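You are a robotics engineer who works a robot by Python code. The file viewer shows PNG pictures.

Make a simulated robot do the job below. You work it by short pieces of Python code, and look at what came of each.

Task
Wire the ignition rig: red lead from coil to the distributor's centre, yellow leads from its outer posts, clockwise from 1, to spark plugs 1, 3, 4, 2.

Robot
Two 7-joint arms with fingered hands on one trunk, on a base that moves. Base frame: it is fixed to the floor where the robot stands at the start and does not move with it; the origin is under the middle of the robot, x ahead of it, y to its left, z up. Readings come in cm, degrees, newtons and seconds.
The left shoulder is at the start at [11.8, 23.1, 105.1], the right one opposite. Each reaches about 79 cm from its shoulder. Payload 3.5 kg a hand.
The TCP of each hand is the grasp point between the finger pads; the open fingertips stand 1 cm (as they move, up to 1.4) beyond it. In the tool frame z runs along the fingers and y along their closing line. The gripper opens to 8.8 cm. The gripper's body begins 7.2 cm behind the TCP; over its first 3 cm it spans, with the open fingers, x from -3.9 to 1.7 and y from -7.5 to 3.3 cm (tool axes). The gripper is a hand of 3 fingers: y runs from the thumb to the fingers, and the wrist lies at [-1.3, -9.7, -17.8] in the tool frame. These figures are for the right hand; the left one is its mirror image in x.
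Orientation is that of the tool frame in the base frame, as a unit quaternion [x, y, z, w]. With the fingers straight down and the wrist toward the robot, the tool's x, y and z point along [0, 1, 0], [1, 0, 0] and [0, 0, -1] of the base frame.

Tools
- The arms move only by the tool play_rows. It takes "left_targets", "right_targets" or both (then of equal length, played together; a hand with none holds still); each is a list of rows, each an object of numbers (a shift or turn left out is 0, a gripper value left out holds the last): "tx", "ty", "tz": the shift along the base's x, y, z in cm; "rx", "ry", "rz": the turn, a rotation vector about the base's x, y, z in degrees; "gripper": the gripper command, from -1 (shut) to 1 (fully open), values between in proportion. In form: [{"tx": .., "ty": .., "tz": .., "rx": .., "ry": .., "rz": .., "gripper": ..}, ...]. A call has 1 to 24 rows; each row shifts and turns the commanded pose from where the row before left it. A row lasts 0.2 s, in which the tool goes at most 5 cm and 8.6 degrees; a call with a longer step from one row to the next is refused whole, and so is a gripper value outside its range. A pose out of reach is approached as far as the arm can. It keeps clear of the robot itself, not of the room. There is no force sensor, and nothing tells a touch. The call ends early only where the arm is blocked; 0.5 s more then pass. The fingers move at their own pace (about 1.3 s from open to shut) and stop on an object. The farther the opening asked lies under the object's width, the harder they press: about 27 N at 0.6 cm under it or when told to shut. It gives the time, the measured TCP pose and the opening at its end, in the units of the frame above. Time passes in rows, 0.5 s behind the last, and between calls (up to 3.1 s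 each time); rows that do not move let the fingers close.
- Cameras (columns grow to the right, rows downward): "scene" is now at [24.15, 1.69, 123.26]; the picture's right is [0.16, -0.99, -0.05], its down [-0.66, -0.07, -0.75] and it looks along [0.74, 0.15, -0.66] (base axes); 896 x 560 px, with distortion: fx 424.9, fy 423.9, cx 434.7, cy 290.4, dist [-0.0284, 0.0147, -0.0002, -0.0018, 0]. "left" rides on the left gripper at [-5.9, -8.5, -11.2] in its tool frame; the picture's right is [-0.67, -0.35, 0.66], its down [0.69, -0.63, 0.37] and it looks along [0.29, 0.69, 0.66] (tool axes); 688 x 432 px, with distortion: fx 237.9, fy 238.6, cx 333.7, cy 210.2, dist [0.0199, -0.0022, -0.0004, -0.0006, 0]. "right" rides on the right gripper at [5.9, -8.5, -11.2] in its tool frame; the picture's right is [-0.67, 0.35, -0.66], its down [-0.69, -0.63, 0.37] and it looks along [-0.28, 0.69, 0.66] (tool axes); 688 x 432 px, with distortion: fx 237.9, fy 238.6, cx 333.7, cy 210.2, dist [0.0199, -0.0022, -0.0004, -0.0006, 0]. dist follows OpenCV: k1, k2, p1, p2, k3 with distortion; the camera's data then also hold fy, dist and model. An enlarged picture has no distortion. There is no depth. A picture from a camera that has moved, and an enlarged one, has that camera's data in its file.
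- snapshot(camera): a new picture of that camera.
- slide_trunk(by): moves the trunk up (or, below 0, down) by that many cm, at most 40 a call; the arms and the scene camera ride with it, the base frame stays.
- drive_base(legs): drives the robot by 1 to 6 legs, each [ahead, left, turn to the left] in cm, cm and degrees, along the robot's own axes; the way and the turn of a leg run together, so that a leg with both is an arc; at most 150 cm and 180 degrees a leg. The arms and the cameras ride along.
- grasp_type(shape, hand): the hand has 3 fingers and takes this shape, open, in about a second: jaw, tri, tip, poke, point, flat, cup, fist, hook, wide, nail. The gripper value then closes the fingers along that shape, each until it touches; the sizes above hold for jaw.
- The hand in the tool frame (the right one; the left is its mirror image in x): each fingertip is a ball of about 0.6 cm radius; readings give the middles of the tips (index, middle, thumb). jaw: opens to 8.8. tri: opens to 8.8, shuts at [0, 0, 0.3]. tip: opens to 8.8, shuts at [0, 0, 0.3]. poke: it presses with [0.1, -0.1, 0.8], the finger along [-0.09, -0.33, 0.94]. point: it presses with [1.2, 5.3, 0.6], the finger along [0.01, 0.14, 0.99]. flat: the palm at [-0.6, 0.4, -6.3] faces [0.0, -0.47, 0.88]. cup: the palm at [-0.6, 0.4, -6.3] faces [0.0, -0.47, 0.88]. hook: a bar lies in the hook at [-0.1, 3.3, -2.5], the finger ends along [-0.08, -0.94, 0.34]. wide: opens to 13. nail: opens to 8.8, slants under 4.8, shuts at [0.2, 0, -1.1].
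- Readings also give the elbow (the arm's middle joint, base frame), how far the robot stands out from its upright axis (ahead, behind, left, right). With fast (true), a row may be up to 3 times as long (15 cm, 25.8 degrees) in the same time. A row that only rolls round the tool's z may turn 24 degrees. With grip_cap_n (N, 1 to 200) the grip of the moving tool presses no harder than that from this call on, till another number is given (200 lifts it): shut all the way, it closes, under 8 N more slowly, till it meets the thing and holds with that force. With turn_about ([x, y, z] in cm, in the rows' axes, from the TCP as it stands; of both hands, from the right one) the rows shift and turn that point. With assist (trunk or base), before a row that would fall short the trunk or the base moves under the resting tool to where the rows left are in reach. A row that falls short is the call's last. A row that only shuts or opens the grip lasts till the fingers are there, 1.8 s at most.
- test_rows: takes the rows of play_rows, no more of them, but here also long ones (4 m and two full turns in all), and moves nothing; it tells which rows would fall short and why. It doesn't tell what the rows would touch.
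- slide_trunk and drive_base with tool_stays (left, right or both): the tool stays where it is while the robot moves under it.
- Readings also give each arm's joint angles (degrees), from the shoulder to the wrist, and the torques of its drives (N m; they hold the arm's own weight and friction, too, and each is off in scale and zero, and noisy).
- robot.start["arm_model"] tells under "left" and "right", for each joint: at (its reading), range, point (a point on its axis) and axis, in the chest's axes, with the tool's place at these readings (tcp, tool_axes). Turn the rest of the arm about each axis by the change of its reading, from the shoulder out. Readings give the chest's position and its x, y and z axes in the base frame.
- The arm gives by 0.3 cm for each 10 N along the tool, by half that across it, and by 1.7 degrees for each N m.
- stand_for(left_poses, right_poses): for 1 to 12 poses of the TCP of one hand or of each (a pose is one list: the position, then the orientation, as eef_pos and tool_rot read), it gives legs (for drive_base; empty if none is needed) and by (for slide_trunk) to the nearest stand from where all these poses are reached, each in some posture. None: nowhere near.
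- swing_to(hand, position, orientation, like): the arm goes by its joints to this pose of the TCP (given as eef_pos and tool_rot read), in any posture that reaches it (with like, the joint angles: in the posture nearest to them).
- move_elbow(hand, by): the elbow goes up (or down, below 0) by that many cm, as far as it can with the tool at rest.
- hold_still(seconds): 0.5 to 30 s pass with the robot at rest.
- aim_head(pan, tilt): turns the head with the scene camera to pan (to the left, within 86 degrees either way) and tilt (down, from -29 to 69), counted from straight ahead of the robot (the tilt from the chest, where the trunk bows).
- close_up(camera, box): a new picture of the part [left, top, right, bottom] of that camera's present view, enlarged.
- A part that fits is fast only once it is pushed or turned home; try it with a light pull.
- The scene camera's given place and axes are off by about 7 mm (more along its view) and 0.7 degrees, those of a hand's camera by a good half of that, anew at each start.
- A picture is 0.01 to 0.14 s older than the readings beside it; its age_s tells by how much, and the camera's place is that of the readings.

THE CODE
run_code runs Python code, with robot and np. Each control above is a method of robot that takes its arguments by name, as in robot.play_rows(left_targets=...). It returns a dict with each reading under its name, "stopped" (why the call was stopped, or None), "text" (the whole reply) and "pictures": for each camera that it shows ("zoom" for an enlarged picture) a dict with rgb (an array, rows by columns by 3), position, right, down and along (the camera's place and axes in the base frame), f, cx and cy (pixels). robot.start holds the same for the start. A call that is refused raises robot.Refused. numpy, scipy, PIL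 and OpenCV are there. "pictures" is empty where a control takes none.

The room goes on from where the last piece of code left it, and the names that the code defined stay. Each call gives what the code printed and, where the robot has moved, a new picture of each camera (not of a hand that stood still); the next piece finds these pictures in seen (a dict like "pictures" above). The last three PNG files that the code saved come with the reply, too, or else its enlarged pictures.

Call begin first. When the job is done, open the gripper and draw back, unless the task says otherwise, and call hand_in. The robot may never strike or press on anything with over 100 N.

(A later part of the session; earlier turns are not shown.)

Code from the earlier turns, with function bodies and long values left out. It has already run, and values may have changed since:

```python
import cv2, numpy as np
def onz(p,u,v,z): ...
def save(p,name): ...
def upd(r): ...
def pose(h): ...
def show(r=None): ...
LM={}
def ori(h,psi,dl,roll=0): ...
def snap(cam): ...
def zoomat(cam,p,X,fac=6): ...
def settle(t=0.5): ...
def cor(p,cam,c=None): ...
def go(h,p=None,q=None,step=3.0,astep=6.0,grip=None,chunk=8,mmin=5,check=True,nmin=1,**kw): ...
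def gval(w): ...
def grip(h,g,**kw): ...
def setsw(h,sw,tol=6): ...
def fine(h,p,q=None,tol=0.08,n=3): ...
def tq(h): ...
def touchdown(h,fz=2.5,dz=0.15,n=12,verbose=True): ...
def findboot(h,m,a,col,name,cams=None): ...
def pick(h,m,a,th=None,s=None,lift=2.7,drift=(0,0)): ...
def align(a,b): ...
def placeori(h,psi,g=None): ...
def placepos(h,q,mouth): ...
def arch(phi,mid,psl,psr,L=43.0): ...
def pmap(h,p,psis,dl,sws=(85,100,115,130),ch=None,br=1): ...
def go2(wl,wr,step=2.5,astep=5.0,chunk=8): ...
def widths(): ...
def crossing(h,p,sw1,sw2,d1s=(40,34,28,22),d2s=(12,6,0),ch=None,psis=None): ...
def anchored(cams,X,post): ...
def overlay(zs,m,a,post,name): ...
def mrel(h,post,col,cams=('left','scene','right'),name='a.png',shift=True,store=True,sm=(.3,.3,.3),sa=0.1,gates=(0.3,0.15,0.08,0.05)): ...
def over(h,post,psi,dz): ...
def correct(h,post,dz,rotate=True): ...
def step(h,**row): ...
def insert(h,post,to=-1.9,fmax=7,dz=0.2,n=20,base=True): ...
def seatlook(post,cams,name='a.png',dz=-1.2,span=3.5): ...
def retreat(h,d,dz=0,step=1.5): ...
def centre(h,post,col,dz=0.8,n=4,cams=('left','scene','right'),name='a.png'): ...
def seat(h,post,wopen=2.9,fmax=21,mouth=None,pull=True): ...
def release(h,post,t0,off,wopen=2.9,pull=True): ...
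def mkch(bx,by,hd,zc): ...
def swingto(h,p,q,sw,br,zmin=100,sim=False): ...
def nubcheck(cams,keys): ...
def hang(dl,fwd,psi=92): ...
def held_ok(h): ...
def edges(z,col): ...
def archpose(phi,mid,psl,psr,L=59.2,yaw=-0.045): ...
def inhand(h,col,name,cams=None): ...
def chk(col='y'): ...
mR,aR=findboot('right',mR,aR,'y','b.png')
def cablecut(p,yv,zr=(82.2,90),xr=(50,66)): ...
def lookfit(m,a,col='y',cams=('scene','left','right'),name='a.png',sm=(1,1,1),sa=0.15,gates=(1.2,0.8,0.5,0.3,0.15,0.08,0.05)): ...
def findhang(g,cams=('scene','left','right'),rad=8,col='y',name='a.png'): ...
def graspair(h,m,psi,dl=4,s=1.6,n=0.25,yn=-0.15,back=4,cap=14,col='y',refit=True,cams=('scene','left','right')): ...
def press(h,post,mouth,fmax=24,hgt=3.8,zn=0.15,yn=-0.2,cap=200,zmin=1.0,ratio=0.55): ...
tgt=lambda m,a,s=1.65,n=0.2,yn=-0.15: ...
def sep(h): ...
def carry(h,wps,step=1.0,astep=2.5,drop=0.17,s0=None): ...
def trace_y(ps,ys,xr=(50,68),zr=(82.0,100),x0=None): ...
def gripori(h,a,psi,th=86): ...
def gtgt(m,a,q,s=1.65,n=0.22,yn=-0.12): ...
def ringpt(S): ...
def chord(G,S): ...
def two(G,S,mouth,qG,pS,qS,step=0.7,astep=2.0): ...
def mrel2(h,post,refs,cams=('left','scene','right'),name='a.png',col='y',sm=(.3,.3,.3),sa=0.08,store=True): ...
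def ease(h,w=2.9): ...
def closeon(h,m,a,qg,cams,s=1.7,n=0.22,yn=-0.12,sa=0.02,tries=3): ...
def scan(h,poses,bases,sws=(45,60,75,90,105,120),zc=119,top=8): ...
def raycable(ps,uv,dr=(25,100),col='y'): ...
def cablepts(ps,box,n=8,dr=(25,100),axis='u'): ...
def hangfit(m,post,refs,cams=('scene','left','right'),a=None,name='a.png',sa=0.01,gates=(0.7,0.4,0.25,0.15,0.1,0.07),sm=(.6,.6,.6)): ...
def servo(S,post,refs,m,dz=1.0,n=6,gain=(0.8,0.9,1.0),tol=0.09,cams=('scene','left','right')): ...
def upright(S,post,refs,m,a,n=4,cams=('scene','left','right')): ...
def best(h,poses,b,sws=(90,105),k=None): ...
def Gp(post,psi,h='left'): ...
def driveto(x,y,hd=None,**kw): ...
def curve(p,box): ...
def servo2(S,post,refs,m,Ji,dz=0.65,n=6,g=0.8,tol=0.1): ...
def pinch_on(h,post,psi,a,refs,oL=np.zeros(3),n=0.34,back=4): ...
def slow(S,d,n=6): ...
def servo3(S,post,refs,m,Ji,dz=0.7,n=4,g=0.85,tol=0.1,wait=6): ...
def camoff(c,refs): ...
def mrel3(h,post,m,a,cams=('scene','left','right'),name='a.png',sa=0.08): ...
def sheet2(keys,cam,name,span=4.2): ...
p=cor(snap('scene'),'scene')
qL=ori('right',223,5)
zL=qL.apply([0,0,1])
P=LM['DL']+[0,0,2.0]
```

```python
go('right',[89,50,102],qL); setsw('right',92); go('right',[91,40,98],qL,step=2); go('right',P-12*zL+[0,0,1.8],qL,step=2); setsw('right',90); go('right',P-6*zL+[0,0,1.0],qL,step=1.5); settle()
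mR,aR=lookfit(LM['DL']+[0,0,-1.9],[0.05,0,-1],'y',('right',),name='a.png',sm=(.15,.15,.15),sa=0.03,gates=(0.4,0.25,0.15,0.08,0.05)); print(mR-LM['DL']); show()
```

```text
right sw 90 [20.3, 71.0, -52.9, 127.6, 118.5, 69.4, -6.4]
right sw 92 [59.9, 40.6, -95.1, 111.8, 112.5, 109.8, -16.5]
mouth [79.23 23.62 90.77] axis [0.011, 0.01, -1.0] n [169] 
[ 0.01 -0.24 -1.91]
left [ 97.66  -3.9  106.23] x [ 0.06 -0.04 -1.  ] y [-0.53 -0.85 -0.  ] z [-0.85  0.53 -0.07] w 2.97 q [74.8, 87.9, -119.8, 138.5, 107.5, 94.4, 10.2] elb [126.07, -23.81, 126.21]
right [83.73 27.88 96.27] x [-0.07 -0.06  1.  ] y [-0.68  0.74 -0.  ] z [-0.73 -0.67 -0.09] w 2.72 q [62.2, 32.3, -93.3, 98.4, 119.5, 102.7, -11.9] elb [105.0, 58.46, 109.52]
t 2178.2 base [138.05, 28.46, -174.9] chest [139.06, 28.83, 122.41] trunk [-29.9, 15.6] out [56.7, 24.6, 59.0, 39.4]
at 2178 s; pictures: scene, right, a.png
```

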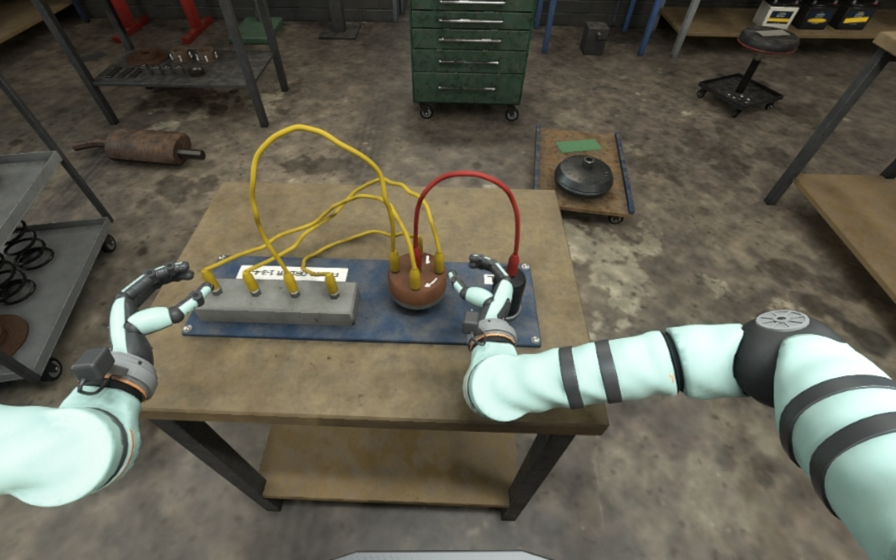

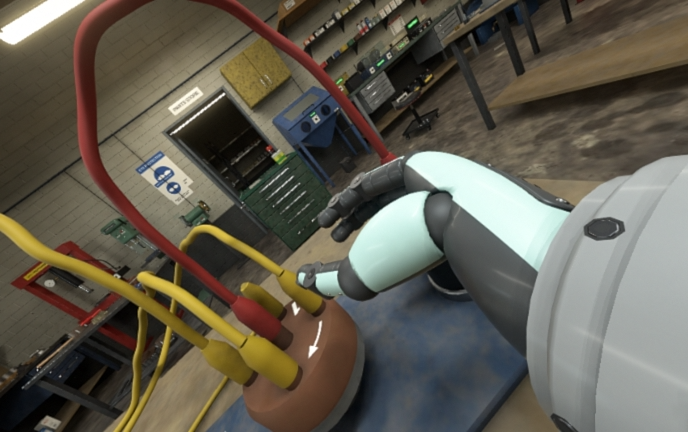

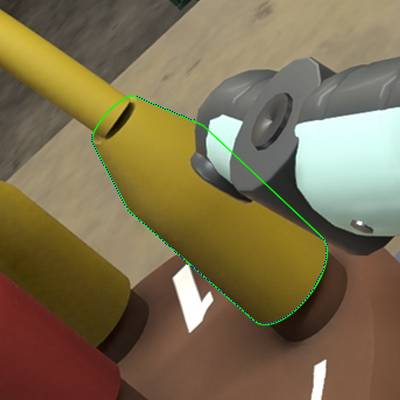

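```python
top=mR-3.8*aR; T=top-qL.apply([0,-0.15,0.27])
go('right',T-3*zL+[0,0,0.3],qL,step=1.0); fine('right',T-3*zL+[0,0,0.3],qL,n=2,tol=0.12); go('right',T,qL,step=0.5); print(fine('right',T,qL,n=3,tol=0.1))
mR2,aR2=lookfit(mR,aR,'y',('right',),name='a.png',sm=(.1,.1,.1),sa=0.02,gates=(0.3,0.15,0.08,0.05)); p_,q_=pose('right'); print(mR2-LM['DL'],q_.inv().apply(mR2-3.8*aR2-p_))
save(zoomat('scene',cor(snap('scene'),'scene'),LM['DL'],5),'b.png')
```

```text
[-0.19 -0.18  0.07]
mouth [79.15 23.82 90.89] axis [0.011, 0.013, -1.0] n [65] 
[-0.06 -0.04 -1.79] [ 0.02  0.05 -0.07]
at 2187 s; pictures: scene, right, a.png, b.png
```

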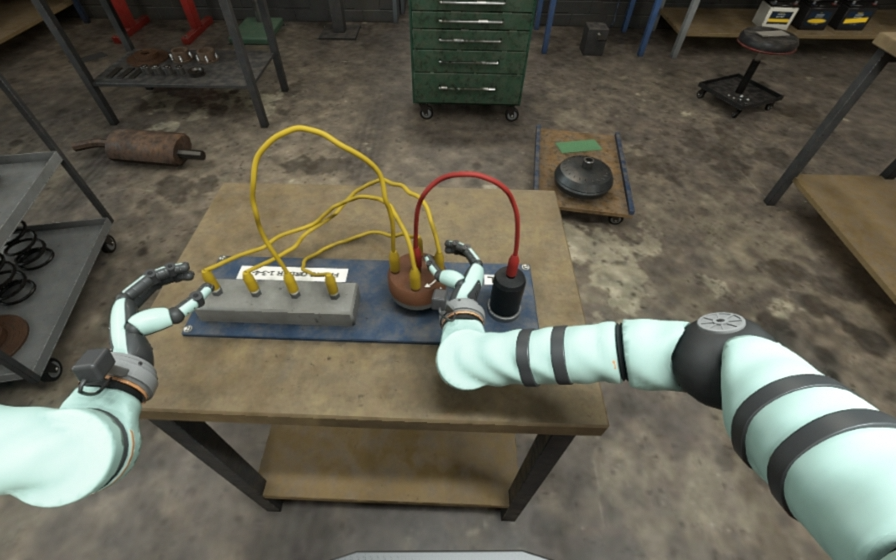

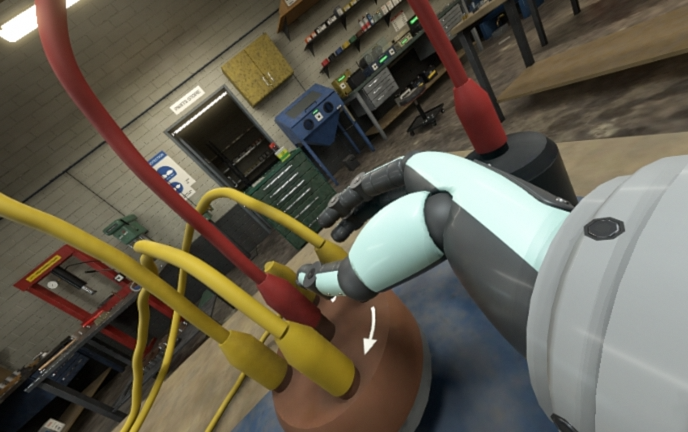

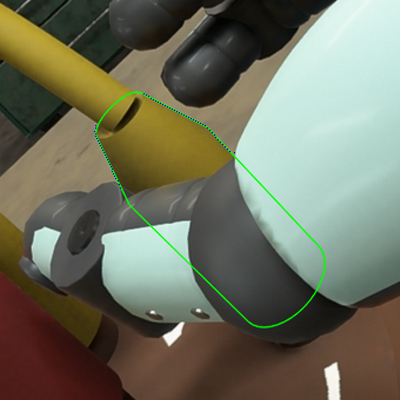

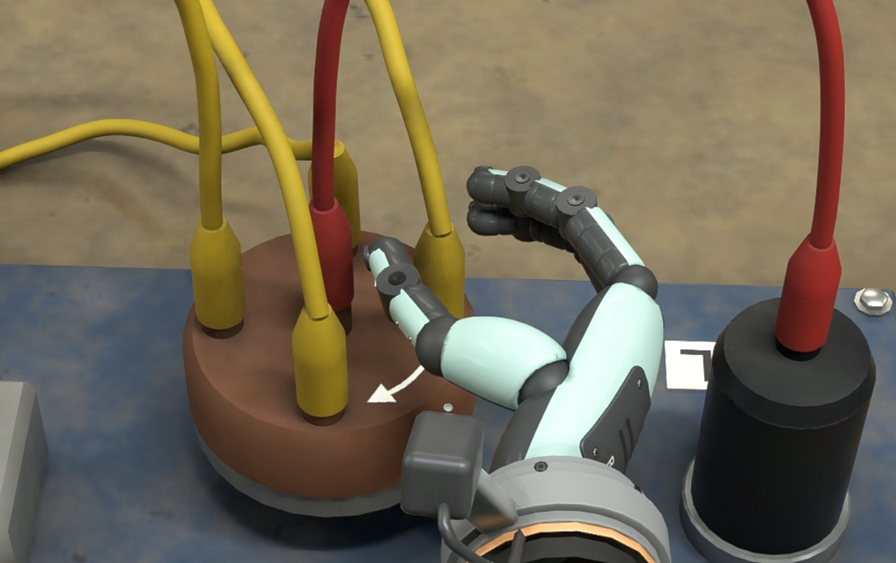

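```python
LM['DLr']=np.array([79.14,23.78,92.72])
t0,off=press('right','DLr',-1.88,zn=0.27,yn=-0.15,fmax=19,hgt=3.8,ratio=0.6)
release('right','DLr',t0,off,wopen=2.75)
go('right',pose('right')[0]+[0,0,0.3],check=False); retreat('right',4.0,dz=0.8,step=1.0); retreat('right',5.0,dz=1.0,step=1.0); settle()
sheet2(['DL','DC','DB','D1','DR'],'right','a.png',span=3.5)
```

```text
fine [0.01 0.13 0.09]
0.18 [[0.88, 0.42, 0.4], [-0.64, 0.8, 0.42], [0.06, -1.16, 0.3]] [-1.43 -0.79  1.89]
   [ 0.05 -0.07  2.04] [0.01 1.13 7.59] side y,z 0.8 -0.8 0.14
   [-0.01 -0.1   1.89] [ 0.04  1.27 11.52] side y,z 0.9 -0.9 0.13
   [ 0.14 -0.04  1.87] [ 1.53  2.07 15.17] side y,z 0.5 -2.5 0.12
   [ 0.13 -0.05  1.82] [ 0.81  1.92 19.07] side y,z 0.9 -1.9 0.13
pull [-0.05  0.01  2.01] [-0.35 -1.43 -4.64]
at 2206 s; pictures: scene, right, a.png
```

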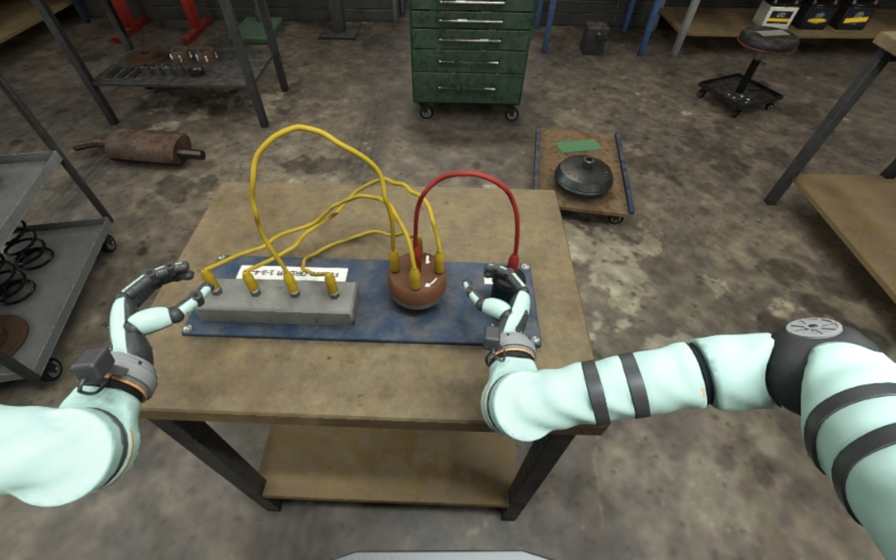

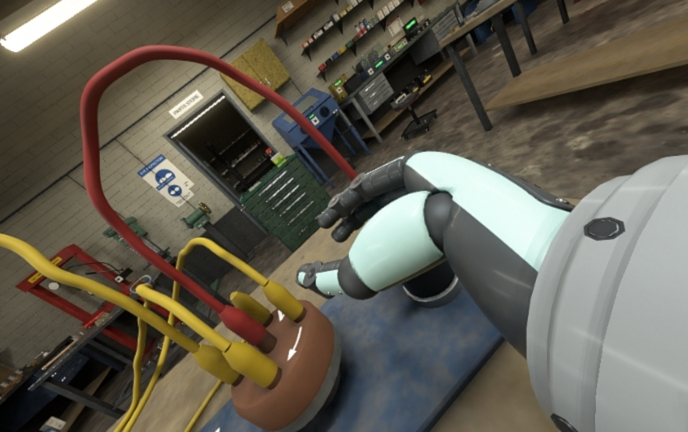

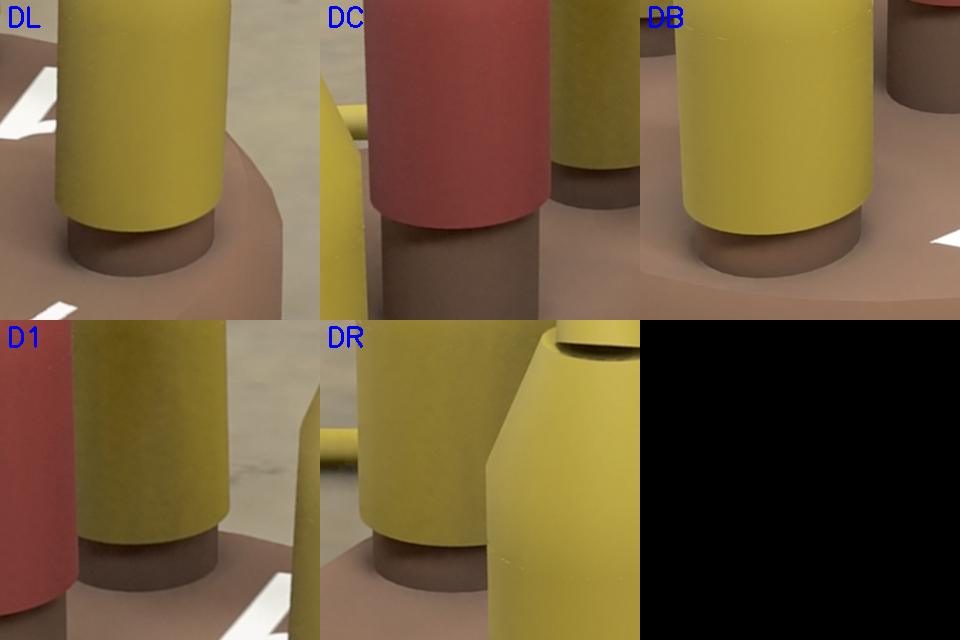

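```python
retreat('right',5.0,dz=2.0,step=1.5); go('right',[93,48,104],qL,step=2)
r=upd(robot.drive_base(legs=[[-14,0,0]])); print(r['stopped'])
grip('left',1); grip('right',1)
upd(robot.aim_head(pan=12,tilt=38)); settle(5); show()
p=cor(snap('scene'),'scene'); z=zoomat('scene',p,np.array([80,10,96.]),2.4); save(z,'a.png')
sheet2(['P4','P3','P2','P1','DR','DB','DL','DC','C'],'scene','b.png',span=5.5)
```

```text
None
left [111.2   -2.66 106.22] x [ 0.06 -0.04 -1.  ] y [-0.53 -0.85 -0.  ] z [-0.85  0.52 -0.07] w 8.27 q [74.6, 87.6, -119.8, 138.3, 107.4, 94.5, 10.2] elb [139.54, -22.51, 126.52]
right [106.42  49.   104.11] x [-0.06 -0.06  1.  ] y [-0.69  0.73  0.  ] z [-0.73 -0.68 -0.08] w 8.8 q [58.9, 76.9, -101.4, 138.0, 107.5, 100.7, -4.6] elb [128.05, 78.01, 120.16]
t 2224.0 base [151.85, 30.24, -174.6] chest [152.65, 29.95, 122.46] trunk [-30.0, 15.5] out [47.5, 25.6, 58.9, 57.2]
at 2224 s; pictures: scene, right, left, a.png, b.png
```

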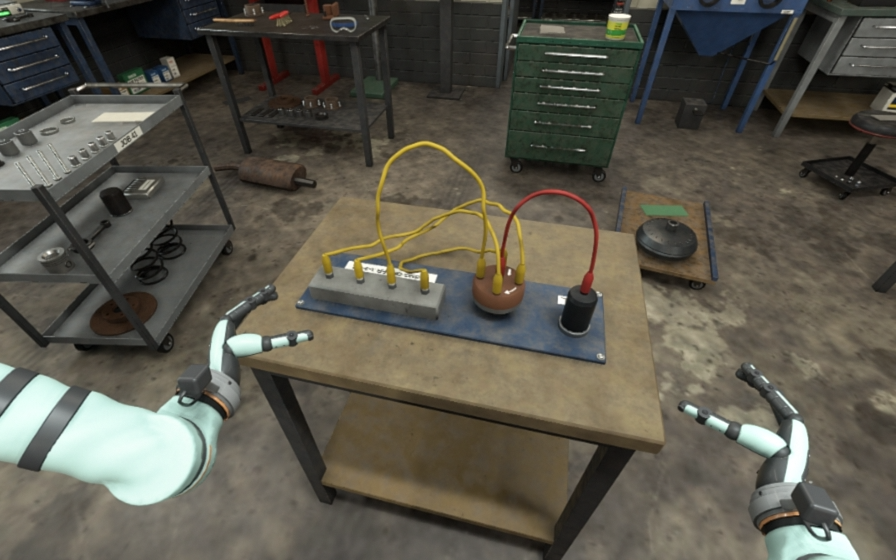

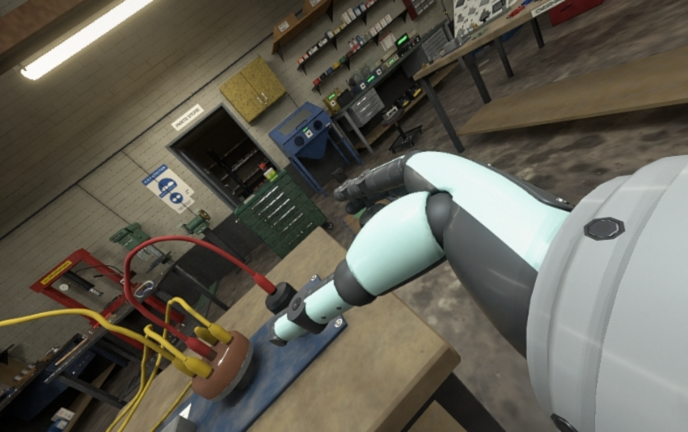

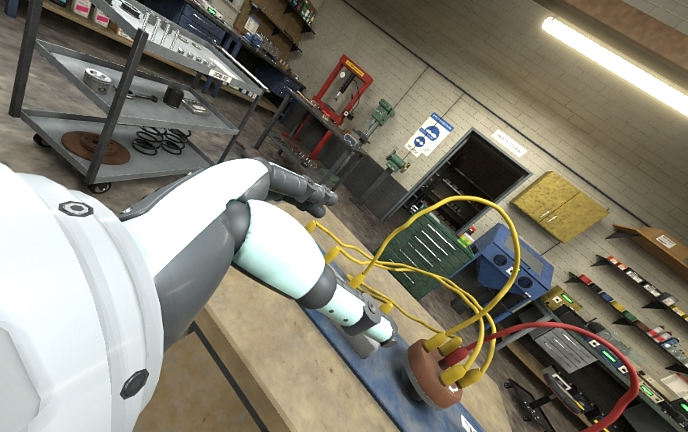

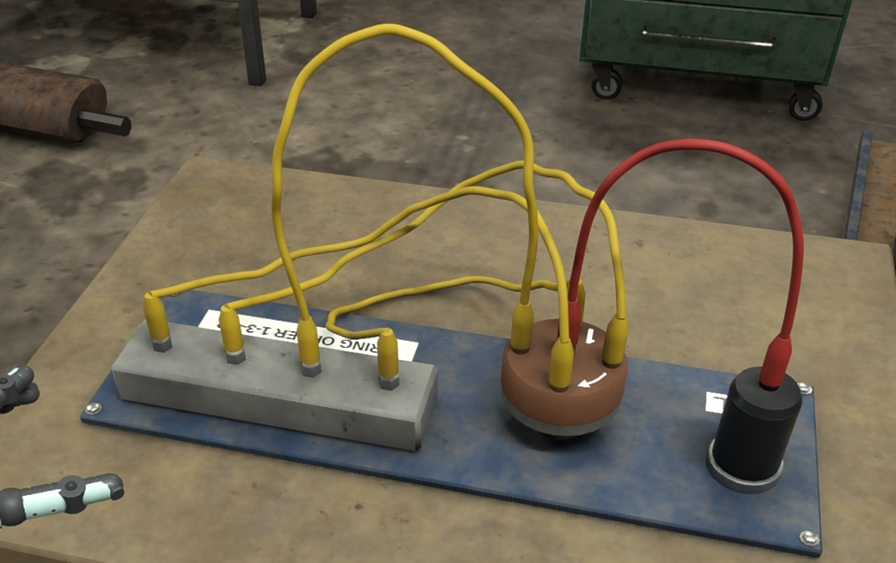

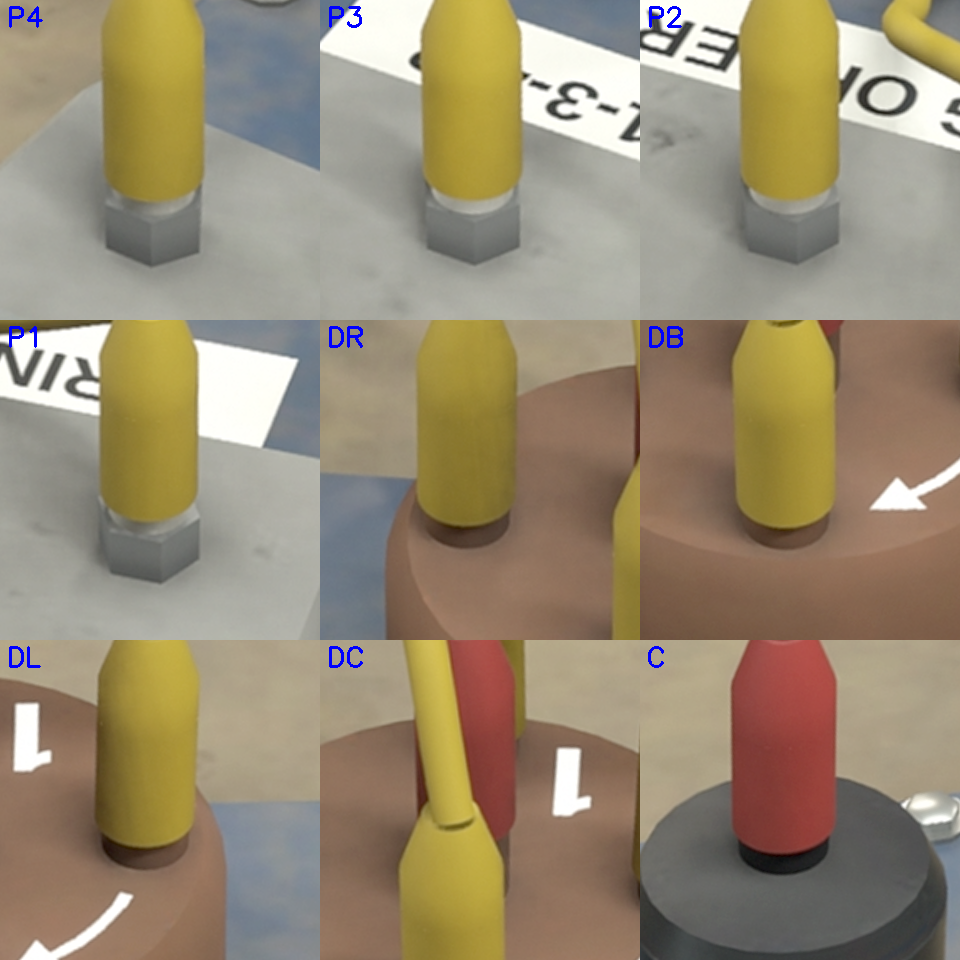

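Request:
hand_in()

```text
Handed in.
```

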